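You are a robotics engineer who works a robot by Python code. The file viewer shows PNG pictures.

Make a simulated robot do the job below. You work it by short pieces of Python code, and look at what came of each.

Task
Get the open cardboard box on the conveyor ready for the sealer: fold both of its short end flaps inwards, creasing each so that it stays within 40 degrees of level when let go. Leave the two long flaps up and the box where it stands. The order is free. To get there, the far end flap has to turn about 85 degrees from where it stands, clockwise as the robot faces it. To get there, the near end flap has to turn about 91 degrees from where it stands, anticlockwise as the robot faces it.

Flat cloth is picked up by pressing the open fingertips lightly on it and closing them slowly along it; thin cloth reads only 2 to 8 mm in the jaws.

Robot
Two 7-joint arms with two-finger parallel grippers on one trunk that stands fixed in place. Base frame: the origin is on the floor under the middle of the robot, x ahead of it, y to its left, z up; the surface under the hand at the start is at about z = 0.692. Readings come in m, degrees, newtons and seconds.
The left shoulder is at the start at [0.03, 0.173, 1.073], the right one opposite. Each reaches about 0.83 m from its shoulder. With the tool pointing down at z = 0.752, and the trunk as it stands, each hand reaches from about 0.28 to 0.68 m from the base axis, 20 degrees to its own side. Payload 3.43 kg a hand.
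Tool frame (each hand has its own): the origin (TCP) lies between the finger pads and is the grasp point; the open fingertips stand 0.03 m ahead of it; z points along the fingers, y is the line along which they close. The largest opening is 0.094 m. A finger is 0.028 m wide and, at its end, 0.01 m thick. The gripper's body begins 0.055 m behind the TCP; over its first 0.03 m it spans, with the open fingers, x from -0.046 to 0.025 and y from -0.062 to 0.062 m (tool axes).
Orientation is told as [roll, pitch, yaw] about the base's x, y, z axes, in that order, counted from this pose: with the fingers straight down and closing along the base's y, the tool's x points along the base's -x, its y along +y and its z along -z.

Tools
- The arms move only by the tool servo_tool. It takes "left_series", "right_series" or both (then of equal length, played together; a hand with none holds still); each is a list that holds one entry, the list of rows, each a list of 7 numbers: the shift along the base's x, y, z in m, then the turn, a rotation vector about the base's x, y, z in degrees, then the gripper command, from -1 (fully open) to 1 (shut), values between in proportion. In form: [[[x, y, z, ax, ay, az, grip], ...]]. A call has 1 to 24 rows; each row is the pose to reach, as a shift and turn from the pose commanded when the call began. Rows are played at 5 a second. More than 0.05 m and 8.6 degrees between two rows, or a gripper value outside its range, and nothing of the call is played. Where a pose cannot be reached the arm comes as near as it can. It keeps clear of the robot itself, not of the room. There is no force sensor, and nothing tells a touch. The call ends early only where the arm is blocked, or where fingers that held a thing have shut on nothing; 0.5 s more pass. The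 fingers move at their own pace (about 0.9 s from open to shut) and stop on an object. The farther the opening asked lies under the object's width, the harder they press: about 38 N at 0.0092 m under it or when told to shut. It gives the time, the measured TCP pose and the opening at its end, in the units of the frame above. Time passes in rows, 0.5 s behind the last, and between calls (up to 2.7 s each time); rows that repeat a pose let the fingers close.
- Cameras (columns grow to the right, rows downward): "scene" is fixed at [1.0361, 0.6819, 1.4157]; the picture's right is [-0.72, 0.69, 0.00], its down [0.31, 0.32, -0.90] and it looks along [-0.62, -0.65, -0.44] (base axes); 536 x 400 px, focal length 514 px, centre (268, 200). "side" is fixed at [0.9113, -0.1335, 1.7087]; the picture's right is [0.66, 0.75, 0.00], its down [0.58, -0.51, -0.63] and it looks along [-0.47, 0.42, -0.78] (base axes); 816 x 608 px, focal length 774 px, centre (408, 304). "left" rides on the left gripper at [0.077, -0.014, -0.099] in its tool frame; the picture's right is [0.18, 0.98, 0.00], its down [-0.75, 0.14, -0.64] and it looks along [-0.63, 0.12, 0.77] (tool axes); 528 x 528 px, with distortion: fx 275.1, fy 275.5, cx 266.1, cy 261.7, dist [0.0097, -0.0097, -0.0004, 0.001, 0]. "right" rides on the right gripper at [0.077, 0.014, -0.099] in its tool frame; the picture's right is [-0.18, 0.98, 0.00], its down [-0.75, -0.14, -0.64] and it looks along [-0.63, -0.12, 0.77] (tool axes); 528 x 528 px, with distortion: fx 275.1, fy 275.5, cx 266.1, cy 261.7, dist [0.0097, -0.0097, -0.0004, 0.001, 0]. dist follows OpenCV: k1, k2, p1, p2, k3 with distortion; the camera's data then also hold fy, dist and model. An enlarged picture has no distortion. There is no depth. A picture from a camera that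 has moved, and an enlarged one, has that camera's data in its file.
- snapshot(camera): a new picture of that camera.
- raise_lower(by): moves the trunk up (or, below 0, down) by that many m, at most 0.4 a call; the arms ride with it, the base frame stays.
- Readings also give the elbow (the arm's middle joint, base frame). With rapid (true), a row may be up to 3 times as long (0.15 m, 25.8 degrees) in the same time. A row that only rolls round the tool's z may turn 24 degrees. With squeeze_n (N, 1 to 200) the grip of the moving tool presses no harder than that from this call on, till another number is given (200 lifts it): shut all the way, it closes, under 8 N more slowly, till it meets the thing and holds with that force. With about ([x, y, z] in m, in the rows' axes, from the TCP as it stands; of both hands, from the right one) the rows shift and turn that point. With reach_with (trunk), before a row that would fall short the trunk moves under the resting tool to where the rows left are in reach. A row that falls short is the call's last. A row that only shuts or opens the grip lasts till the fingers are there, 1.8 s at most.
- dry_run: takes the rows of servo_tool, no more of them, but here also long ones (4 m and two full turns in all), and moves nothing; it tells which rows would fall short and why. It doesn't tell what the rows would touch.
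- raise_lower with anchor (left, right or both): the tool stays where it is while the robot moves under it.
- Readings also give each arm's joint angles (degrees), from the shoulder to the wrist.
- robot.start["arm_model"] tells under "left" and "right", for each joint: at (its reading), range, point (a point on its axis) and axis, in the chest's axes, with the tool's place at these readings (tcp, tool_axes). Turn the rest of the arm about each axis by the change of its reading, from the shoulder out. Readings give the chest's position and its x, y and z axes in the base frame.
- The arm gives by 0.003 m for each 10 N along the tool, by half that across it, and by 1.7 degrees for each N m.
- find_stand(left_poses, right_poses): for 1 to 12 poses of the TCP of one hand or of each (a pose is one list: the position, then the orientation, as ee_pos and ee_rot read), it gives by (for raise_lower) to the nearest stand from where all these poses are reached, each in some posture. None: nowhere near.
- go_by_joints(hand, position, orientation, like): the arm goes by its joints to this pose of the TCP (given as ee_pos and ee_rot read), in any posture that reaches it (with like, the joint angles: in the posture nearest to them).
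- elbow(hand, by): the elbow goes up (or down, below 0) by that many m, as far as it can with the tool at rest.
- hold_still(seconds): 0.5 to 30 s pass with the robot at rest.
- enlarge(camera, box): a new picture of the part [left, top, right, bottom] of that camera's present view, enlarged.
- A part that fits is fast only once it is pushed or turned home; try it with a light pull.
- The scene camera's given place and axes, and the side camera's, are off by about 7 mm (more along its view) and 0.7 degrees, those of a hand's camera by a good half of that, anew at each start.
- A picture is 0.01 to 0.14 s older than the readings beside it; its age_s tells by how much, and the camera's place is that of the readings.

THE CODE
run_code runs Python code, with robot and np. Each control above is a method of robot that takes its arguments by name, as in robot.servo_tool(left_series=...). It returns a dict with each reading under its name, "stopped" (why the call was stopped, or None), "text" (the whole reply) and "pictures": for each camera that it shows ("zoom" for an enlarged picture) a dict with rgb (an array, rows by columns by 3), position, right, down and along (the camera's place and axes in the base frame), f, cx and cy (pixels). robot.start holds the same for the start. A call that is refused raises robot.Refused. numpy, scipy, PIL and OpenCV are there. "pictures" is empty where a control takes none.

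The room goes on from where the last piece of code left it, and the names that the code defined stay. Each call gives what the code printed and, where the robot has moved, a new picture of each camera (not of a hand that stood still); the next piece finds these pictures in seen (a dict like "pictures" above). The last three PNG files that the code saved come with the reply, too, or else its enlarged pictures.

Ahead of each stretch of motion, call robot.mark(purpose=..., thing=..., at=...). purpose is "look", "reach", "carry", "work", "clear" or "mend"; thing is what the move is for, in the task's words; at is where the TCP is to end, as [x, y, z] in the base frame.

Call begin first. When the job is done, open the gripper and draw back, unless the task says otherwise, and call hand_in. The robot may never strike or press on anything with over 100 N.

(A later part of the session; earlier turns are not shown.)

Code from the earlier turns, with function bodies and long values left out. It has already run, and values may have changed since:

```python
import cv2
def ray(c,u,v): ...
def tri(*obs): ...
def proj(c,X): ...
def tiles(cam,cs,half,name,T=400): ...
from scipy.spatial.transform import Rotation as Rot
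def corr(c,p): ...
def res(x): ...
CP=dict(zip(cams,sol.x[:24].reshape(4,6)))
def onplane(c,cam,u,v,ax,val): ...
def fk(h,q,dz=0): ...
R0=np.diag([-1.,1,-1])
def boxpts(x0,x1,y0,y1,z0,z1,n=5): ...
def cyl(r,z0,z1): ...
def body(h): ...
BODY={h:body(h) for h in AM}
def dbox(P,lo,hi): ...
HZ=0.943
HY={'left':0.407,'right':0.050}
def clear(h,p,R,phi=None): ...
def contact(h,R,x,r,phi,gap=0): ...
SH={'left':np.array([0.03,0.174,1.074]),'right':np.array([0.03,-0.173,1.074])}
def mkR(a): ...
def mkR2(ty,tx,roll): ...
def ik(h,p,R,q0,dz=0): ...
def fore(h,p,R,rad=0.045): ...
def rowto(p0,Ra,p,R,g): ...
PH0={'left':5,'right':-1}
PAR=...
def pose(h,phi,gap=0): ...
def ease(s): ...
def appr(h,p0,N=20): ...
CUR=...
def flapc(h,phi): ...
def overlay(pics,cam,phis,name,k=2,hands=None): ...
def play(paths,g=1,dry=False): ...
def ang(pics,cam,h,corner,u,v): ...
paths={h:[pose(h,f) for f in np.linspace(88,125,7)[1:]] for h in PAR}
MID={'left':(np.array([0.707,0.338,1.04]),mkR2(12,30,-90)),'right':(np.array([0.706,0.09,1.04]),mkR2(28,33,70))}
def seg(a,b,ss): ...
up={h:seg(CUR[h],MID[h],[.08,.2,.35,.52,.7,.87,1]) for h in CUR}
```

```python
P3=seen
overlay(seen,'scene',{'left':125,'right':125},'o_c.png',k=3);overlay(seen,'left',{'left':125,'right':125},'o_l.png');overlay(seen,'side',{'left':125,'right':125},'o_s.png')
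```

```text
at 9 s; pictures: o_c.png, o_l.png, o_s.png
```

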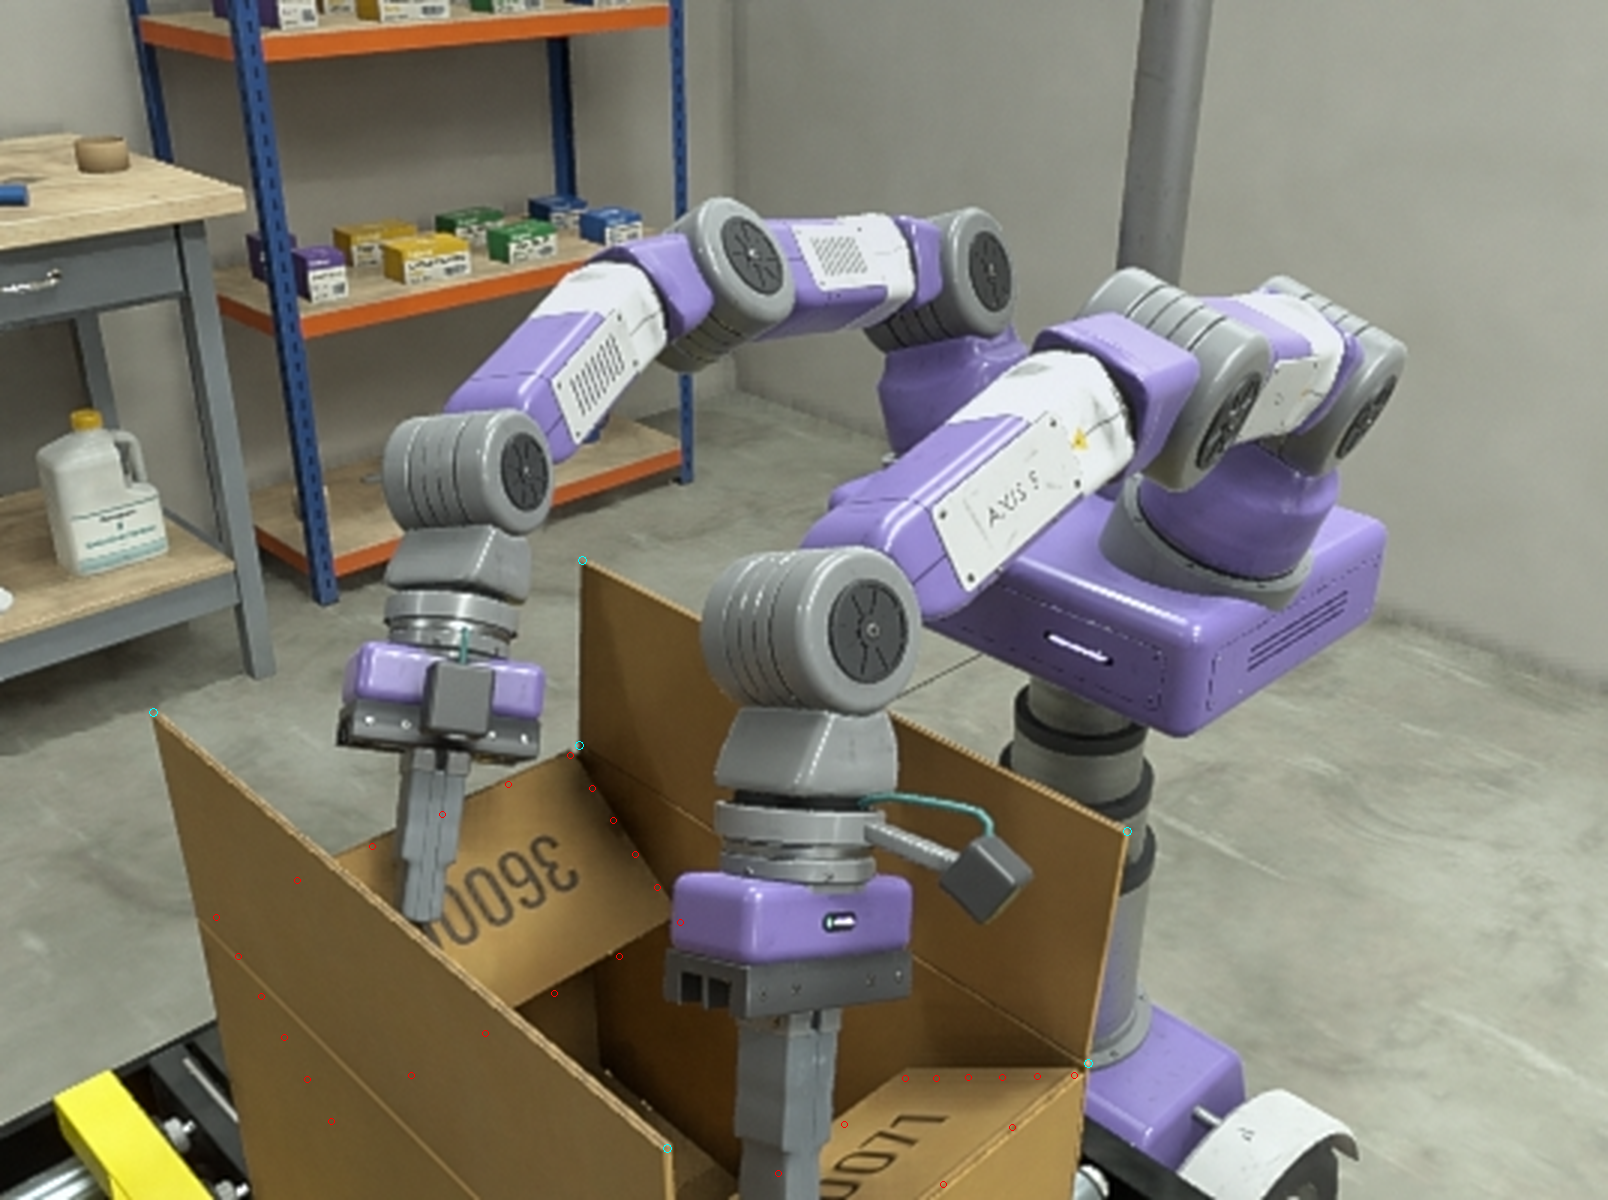

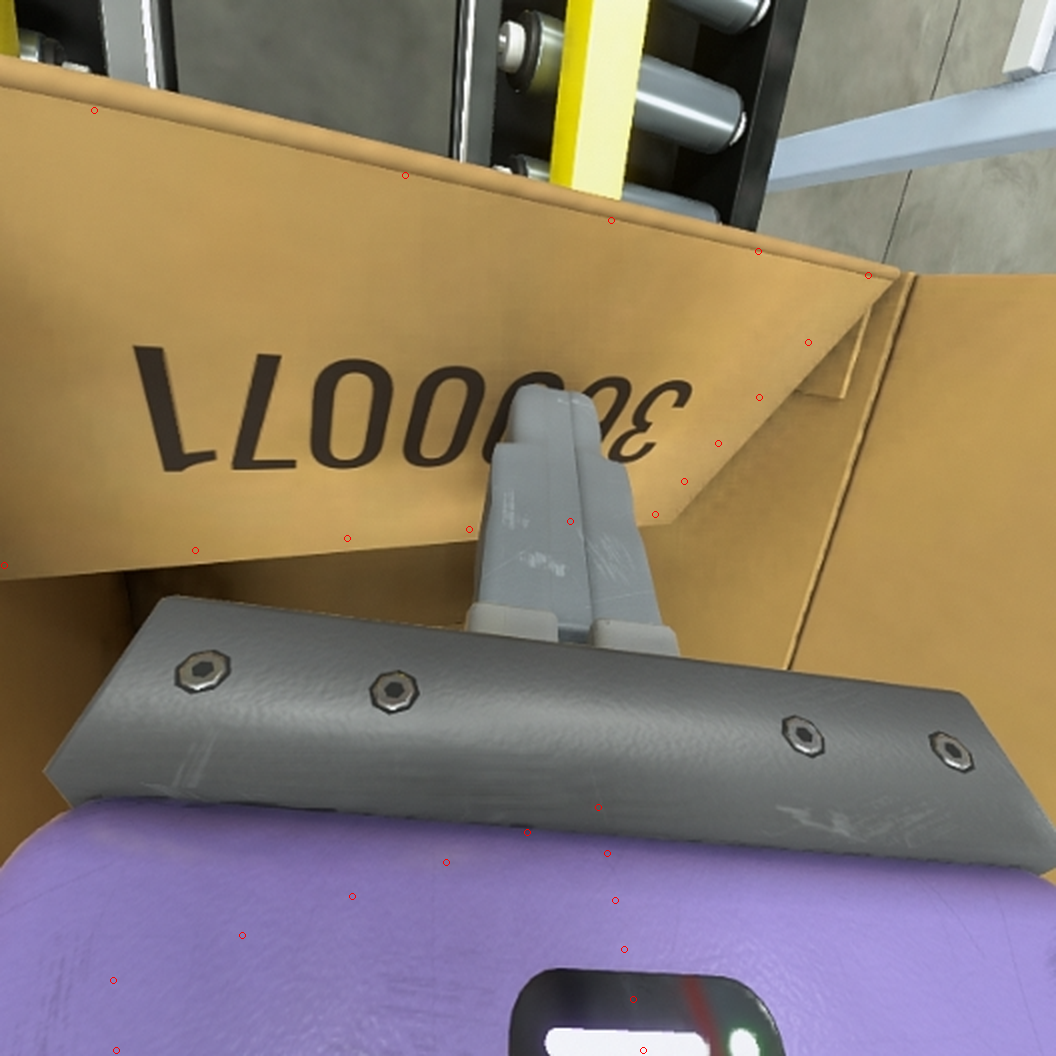

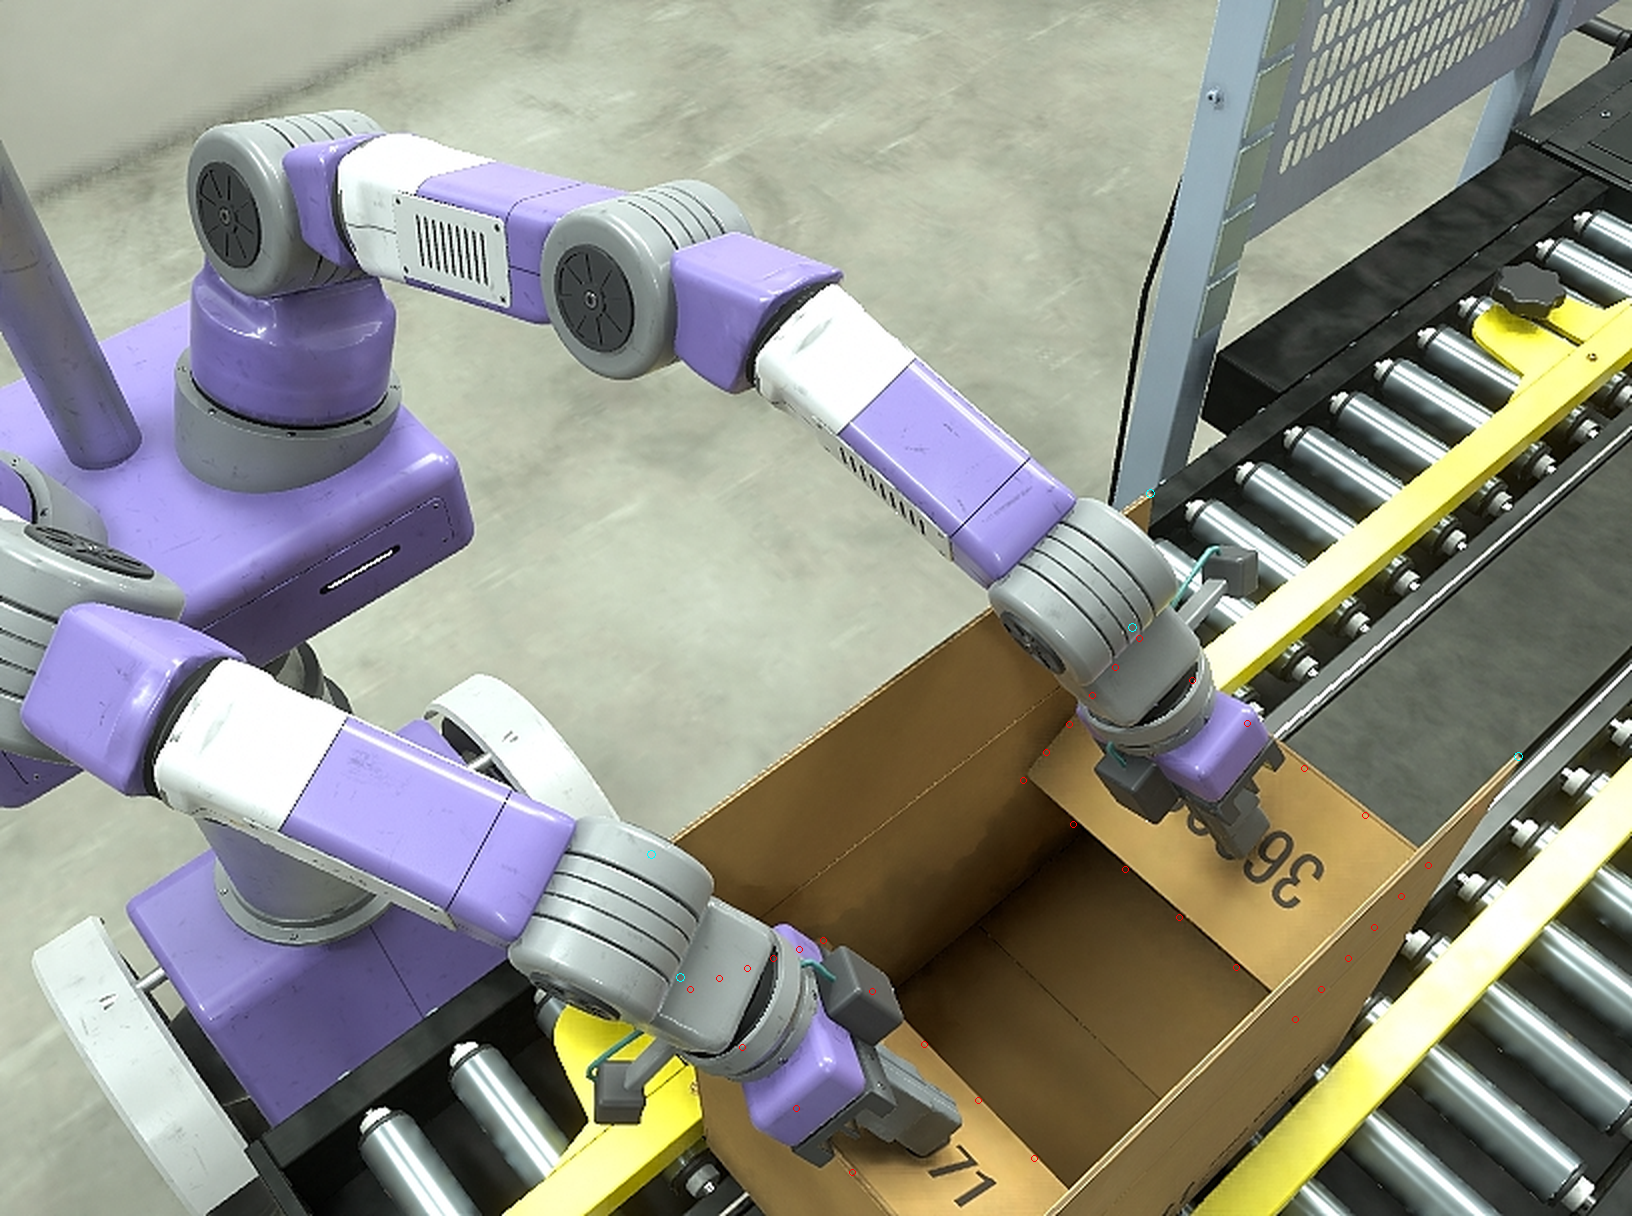

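```python
robot.mark(purpose='clear',thing='both short end flaps',at=[float(v) for v in MID['left'][0]])
r=play(up)
```

```text
t: 11.1
left_ee_pos: [0.7067, 0.3366, 1.0395]
left_ee_rot: [29.9, 10.5, -87.1]
left_gripper_width: 0.0
left_joint angles: [8.1, 53.9, 3.6, 40.2, -33.4, 54.2, -90.2]
left_elbow: [0.3087, 0.263, 1.209]
right_ee_pos: [0.704, 0.0902, 1.0411]
right_ee_rot: [-23.3, -33.5, 76.9]
right_gripper_width: 0.0001
right_joint angles: [-15.7, 68.7, 16.1, 34.9, -23.3, 47.6, -46.6]
right_elbow: [0.3288, -0.1136, 1.1875]
left joints allow a turn about the tool's z of: [90.0, -280.0]
right joints allow a turn about the tool's z of: [230.0, -130.0]
trunk travel left (down, up): [-0.19, 0.22]
chest position: [-0.0005, 0.0005, 1.074]
chest axes: [[1.0, 0.0, 0.0001], [0.0, 1.0, 0.0001], [-0.0001, -0.0001, 1.0]] None
left aim [0.707 0.338 1.04 ] [ 30.      10.4302 -87.198 ]
right aim [0.706 0.09  1.04 ] [-23.1897 -33.5619  77.081 ]
at 11 s; pictures: scene, right, left, side
```

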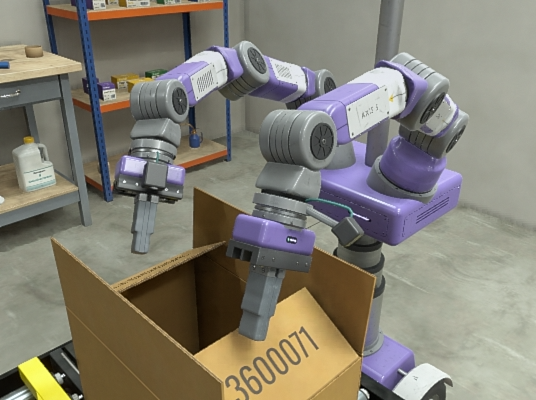

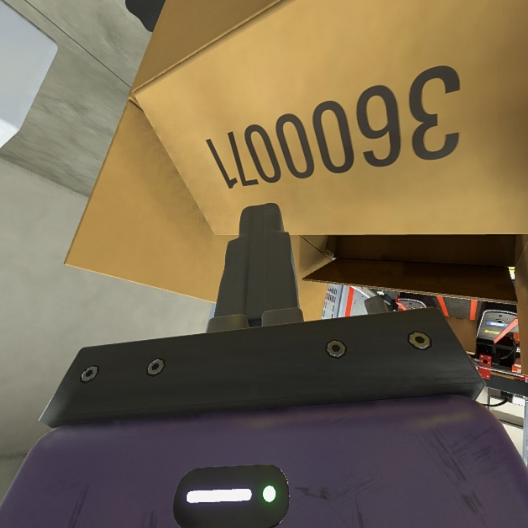

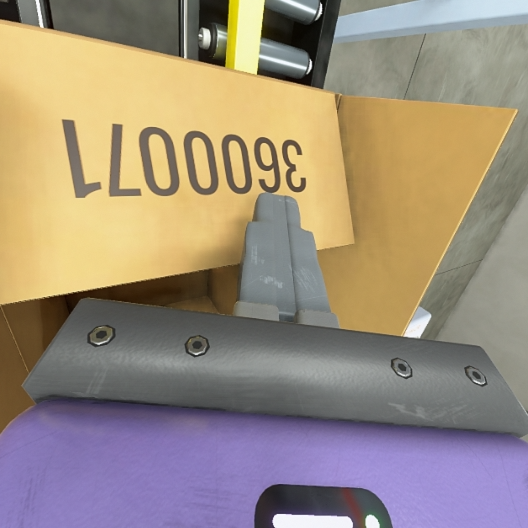

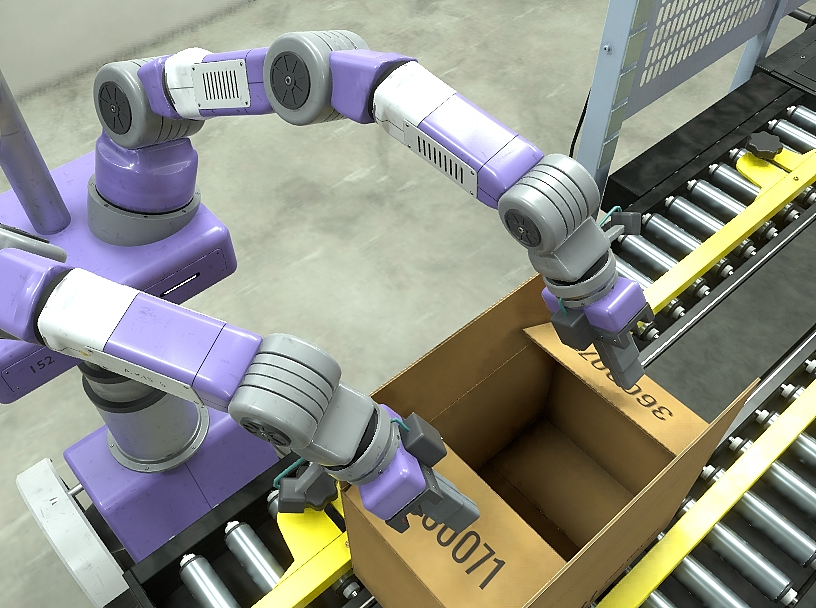

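```python
P4=seen
print('far flap',ang(seen,'side','left',3,523,330),ang(seen,'scene','left',3,305,287),ang(seen,'left','left',3,354,243),ang(seen,'right','left',2,302,278))
print('near flap',ang(seen,'right','right',2,215,234),ang(seen,'scene','right',3,228,241))
overlay(seen,'scene',{'left':62,'right':66},'o_c.png',k=3);overlay(seen,'side',{'left':62,'right':66},'o_s.png')
s2=robot.snapshot(camera='side');print(s2['text'])
print(np.abs(s2['pictures']['side']['rgb'].astype(int)-P4['side']['rgb'])[320:480,500:700].mean())
```

```text
far flap (np.float64(56.75), np.float64(1.0)) (np.float64(56.75), np.float64(1.1)) (np.float64(2.25), np.float64(52.4)) (np.float64(56.5), np.float64(0.2))
near flap (np.float64(55.75), np.float64(1.8)) (np.float64(57.5), np.float64(2.6))
taken
0.8268125
at 11 s; pictures: o_c.png, o_s.png
```

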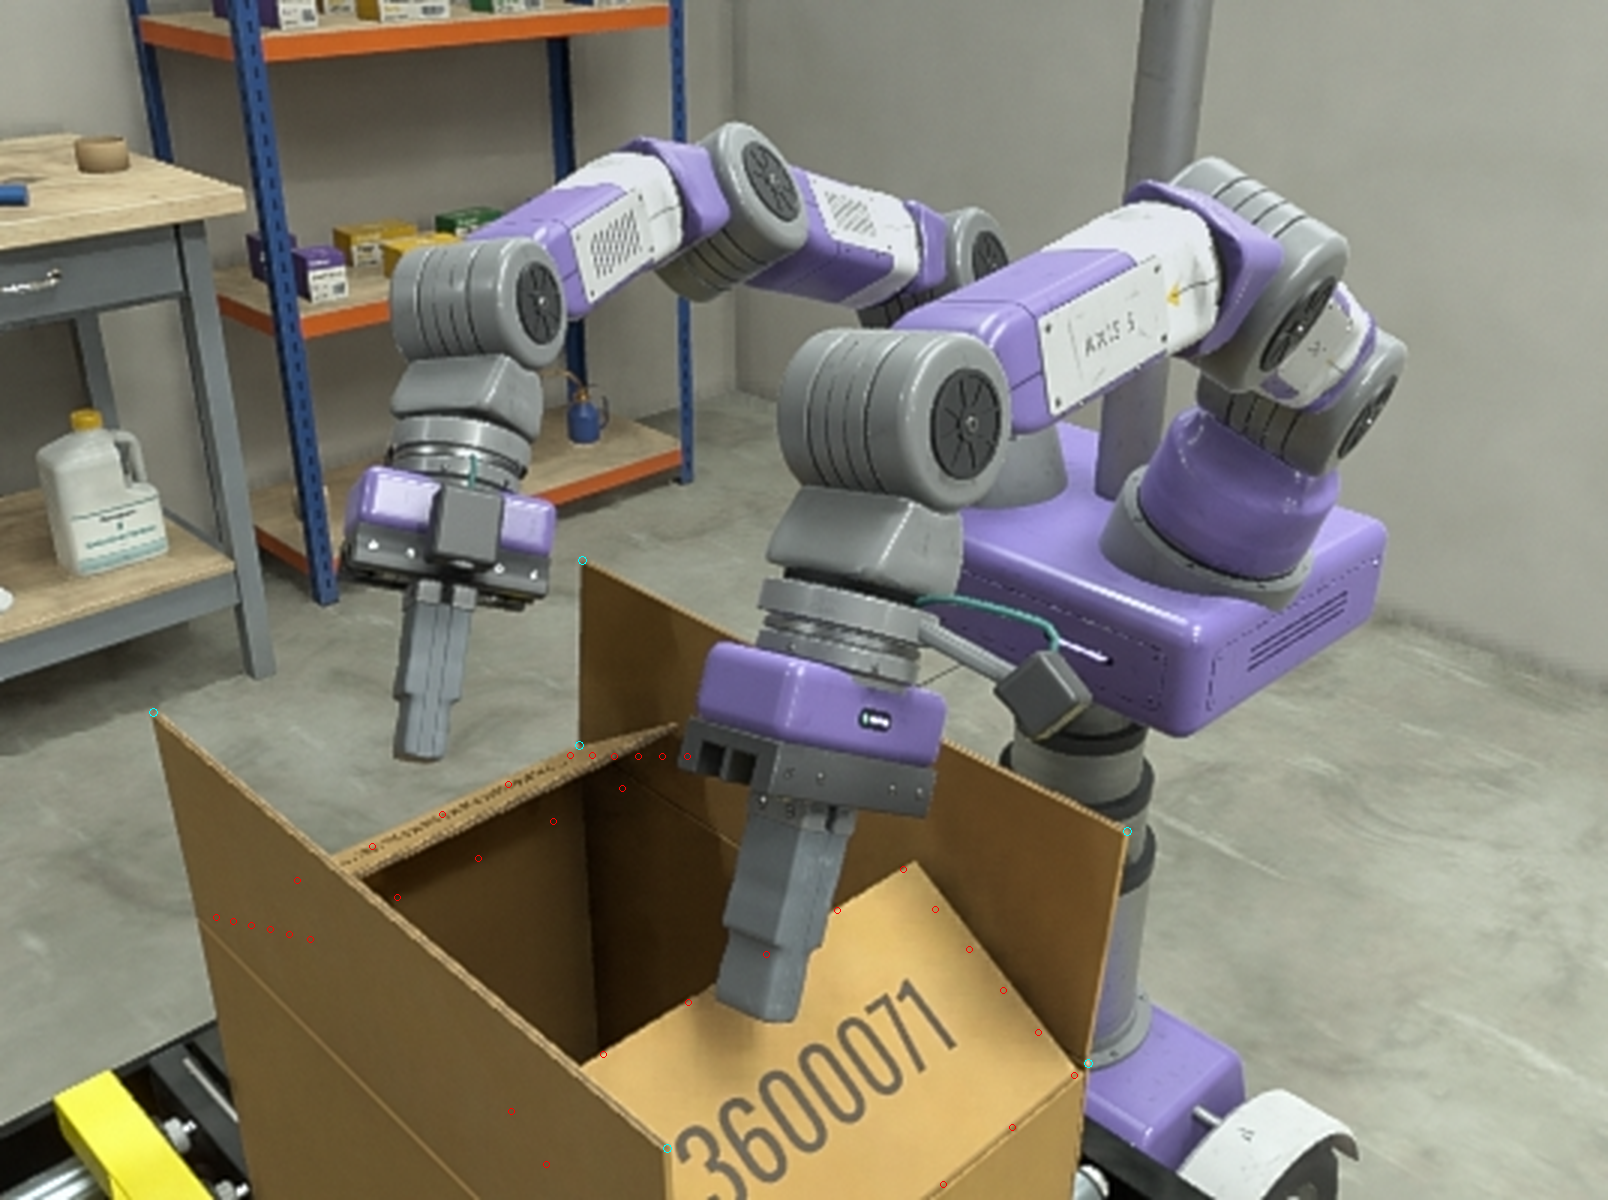

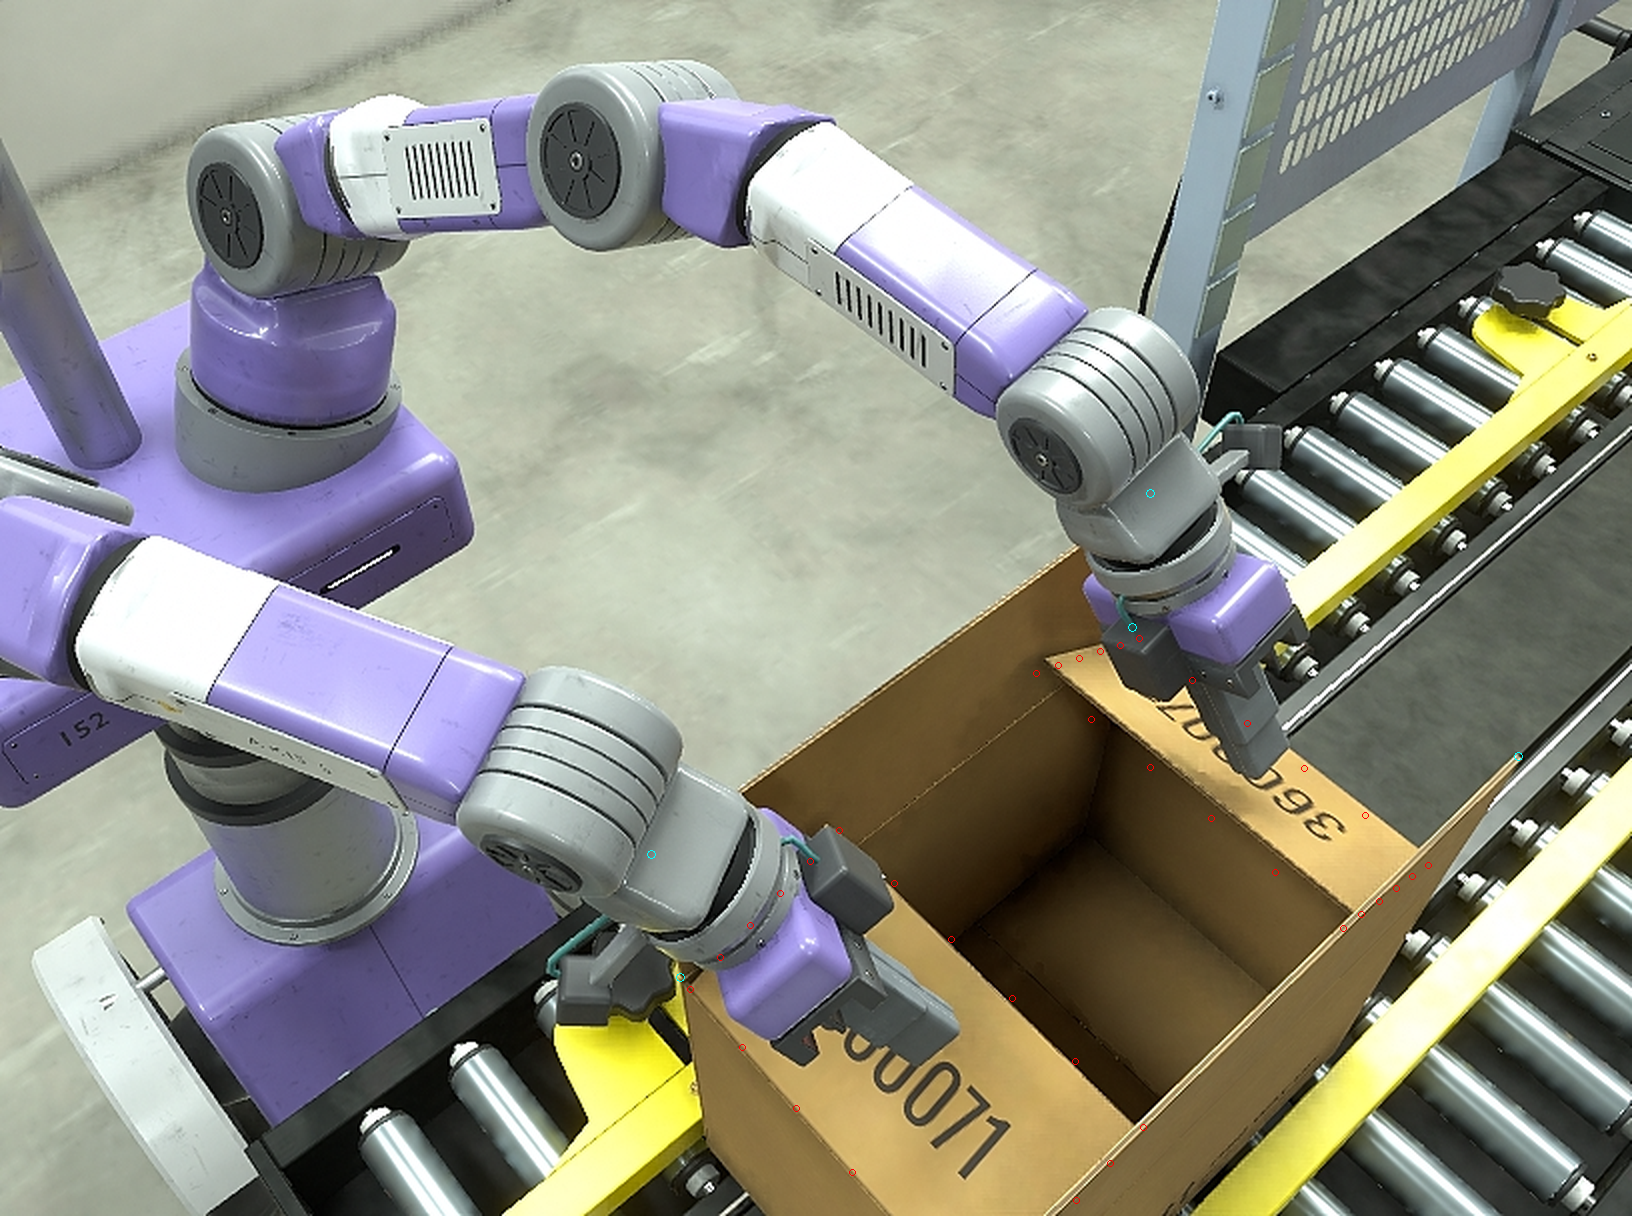

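```python
END={'left':np.array([0.53,0.33,1.21]),'right':np.array([0.54,0.0,1.21])}
OPENF=np.vstack([boxpts(-.015,.015,.047,.063,-.075,.03,4),boxpts(-.015,.015,-.063,-.047,-.075,.03,4)])
back={}
for h in CUR:
    p0,R=CUR[h];p3=END[h];p1=p0+(p3-p0)*[0.25,0.25,0.75];N=11
    back[h]=[((1-s)**2*p0+2*s*(1-s)*p1+s*s*p3,R) for s in ease(np.arange(1,N+1)/N)]
    print(h,[(round(float(np.linalg.norm(p-R[:,2]*.205-SH[h])),3),round(float(min(dbox(np.vstack([BODY[h],OPENF])@R.T+p,lo,hi).min() for lo,hi in [([0.575,.049,.69],[.588,.409,1.062]),([.816,.049,.69],[.821,.409,1.062])])),3)) for p,R in back[h]])
G=[1,1,1]+[-1]*8
robot.mark(purpose='clear',thing='both short end flaps',at=[float(v) for v in END['left']])
r=play(back,G)
```

```text
left [(0.606, 0.03), (0.604, 0.036), (0.6, 0.034), (0.594, 0.033), (0.585, 0.028), (0.574, 0.036), (0.56, 0.057), (0.546, 0.08), (0.533, 0.101), (0.523, 0.114), (0.52, 0.12)]
right [(0.613, 0.025), (0.61, 0.029), (0.605, 0.034), (0.597, 0.035), (0.586, 0.033), (0.572, 0.044), (0.556, 0.063), (0.54, 0.085), (0.525, 0.104), (0.514, 0.117), (0.51, 0.123)]
t: 13.7
left_ee_pos: [0.5298, 0.3291, 1.2109]
left_ee_rot: [29.9, 10.3, -87.0]
left_gripper_width: 0.094
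left_joint angles: [3.7, 11.7, 3.8, 80.3, -33.4, 59.0, -85.4]
left_elbow: [0.1277, 0.2848, 1.3619]
right_ee_pos: [0.539, 0.0006, 1.2086]
right_ee_rot: [-23.1, -33.8, 76.8]
right_gripper_width: 0.094
right_joint angles: [-11.3, 22.1, 18.0, 84.0, -18.4, 45.7, -39.4]
right_elbow: [0.1758, -0.2332, 1.3575]
left joints allow a turn about the tool's z of: [90.0, -260.0]
right joints allow a turn about the tool's z of: [260.0, -150.0]
trunk travel left (down, up): [-0.19, 0.22]
chest position: [-0.0004, 0.0005, 1.074]
chest axes: [[1.0, 0.0, 0.0], [0.0, 1.0, 0.0001], [0.0, -0.0001, 1.0]] None
left aim [0.53 0.33 1.21] [ 30.      10.4302 -87.198 ]
right aim [0.54 0.   1.21] [-23.1897 -33.5619  77.081 ]
at 14 s; pictures: scene, right, left, side
```

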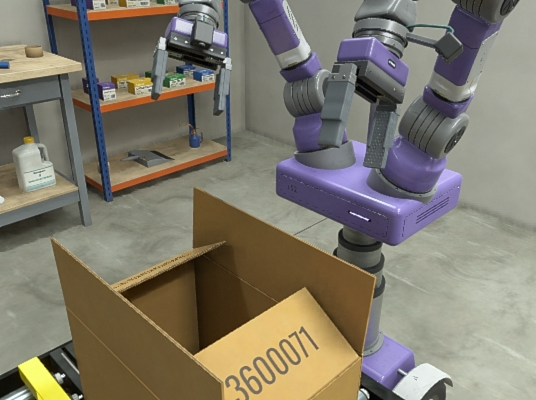

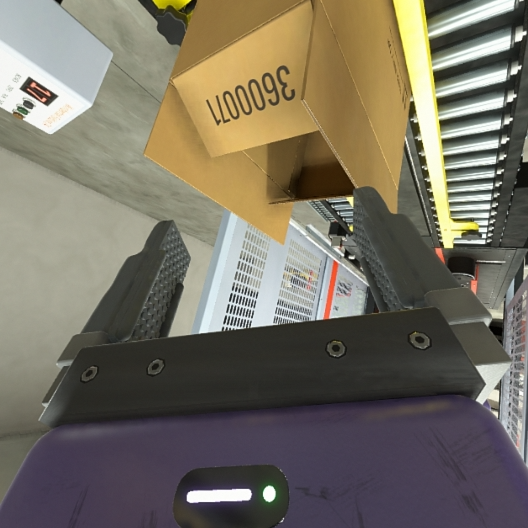

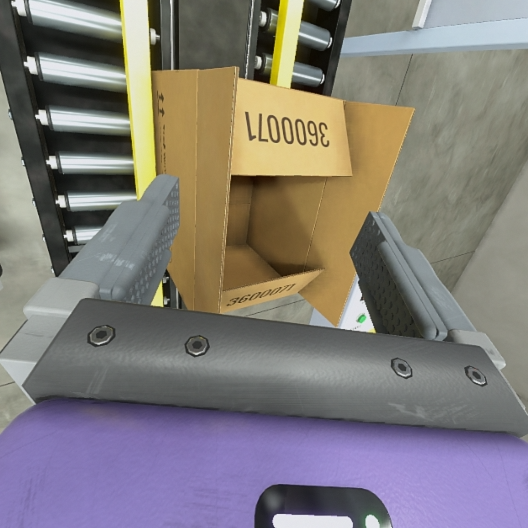

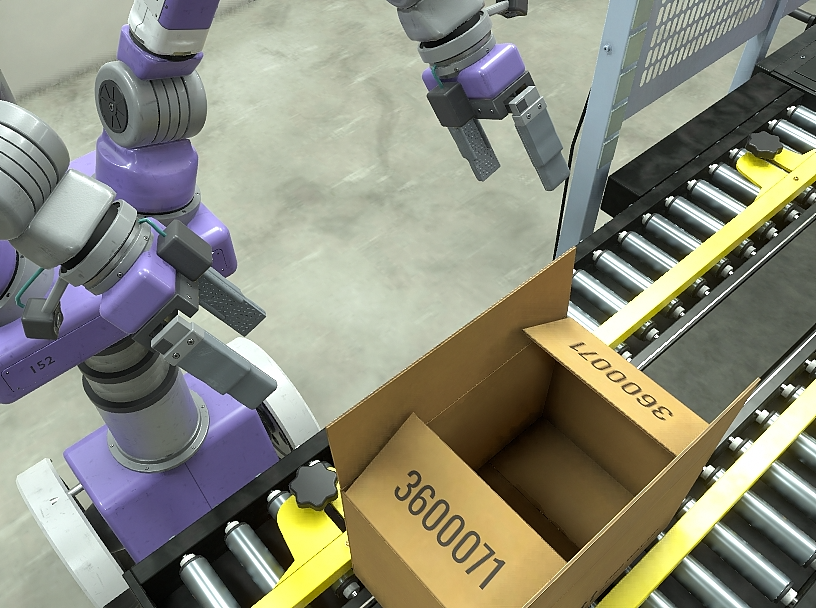

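```python
P5=seen
for cam,(l,t,rr,b) in [('side',(640,395,680,425)),('side',(480,548,510,592)),('scene',(275,325,322,365))]:
    a=cv2.cvtColor(P4[cam]['rgb'][t:b,l:rr],cv2.COLOR_RGB2GRAY).astype(np.float32);c=cv2.cvtColor(P5[cam]['rgb'][t:b,l:rr],cv2.COLOR_RGB2GRAY).astype(np.float32)
    print(cam,cv2.findTransformECC(a,c,np.eye(2,3,dtype=np.float32),cv2.MOTION_TRANSLATION)[1][:,2])
F1=tiles('scene',[(215,245),(305,290)],33,'f_sc.png');F2=tiles('side',[(414,415),(530,332)],50,'f_sd.png')
```

```text
side [ 0.0217 -0.0227]
side [-0.0185  0.055 ]
scene [0.0317 0.0694]
at 14 s; pictures: f_sc.png, f_sd.png
```

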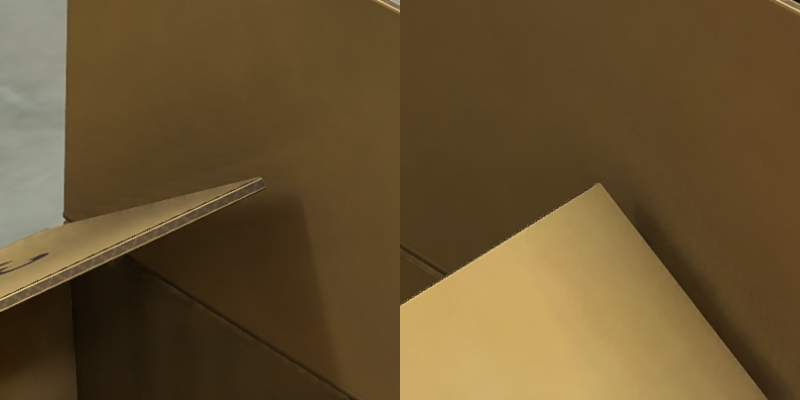

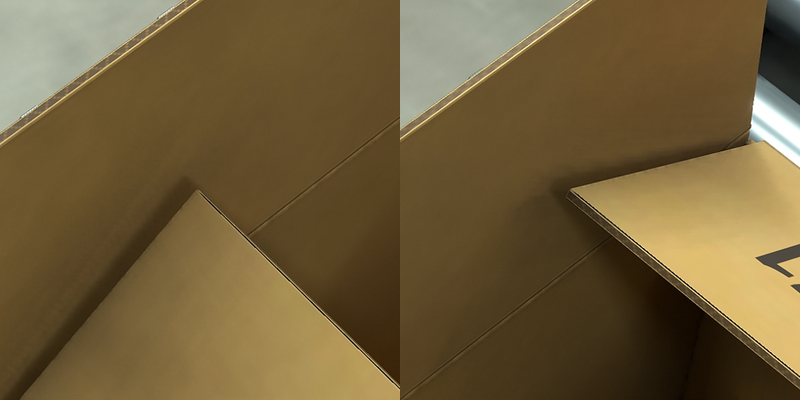

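```python
a=tri((corr(F1[0],CP['scene']),261,177),(corr(F2[0],CP['side']),199,189))
b=tri((corr(F1[1],CP['scene']),599,183),(corr(F2[1],CP['side']),569,189))
for n,(X,e),h in [('near',a,'right'),('far',b,'left')]:
    print(n,X,e,'above level:',np.degrees(np.arctan2(X[2]-HZ,abs(X[1]-HY[h]))))
```

```text
near [0.5961 0.146  1.0058] [0.0, 0.0] above level: 33.18782430667652
far [0.5953 0.3117 1.0047] [0.0002, 0.0002] above level: 32.927129188310346
at 14 s; pictures: none, as the robot has not moved
```

Request:
hand_in()

```text
Handed in.
```

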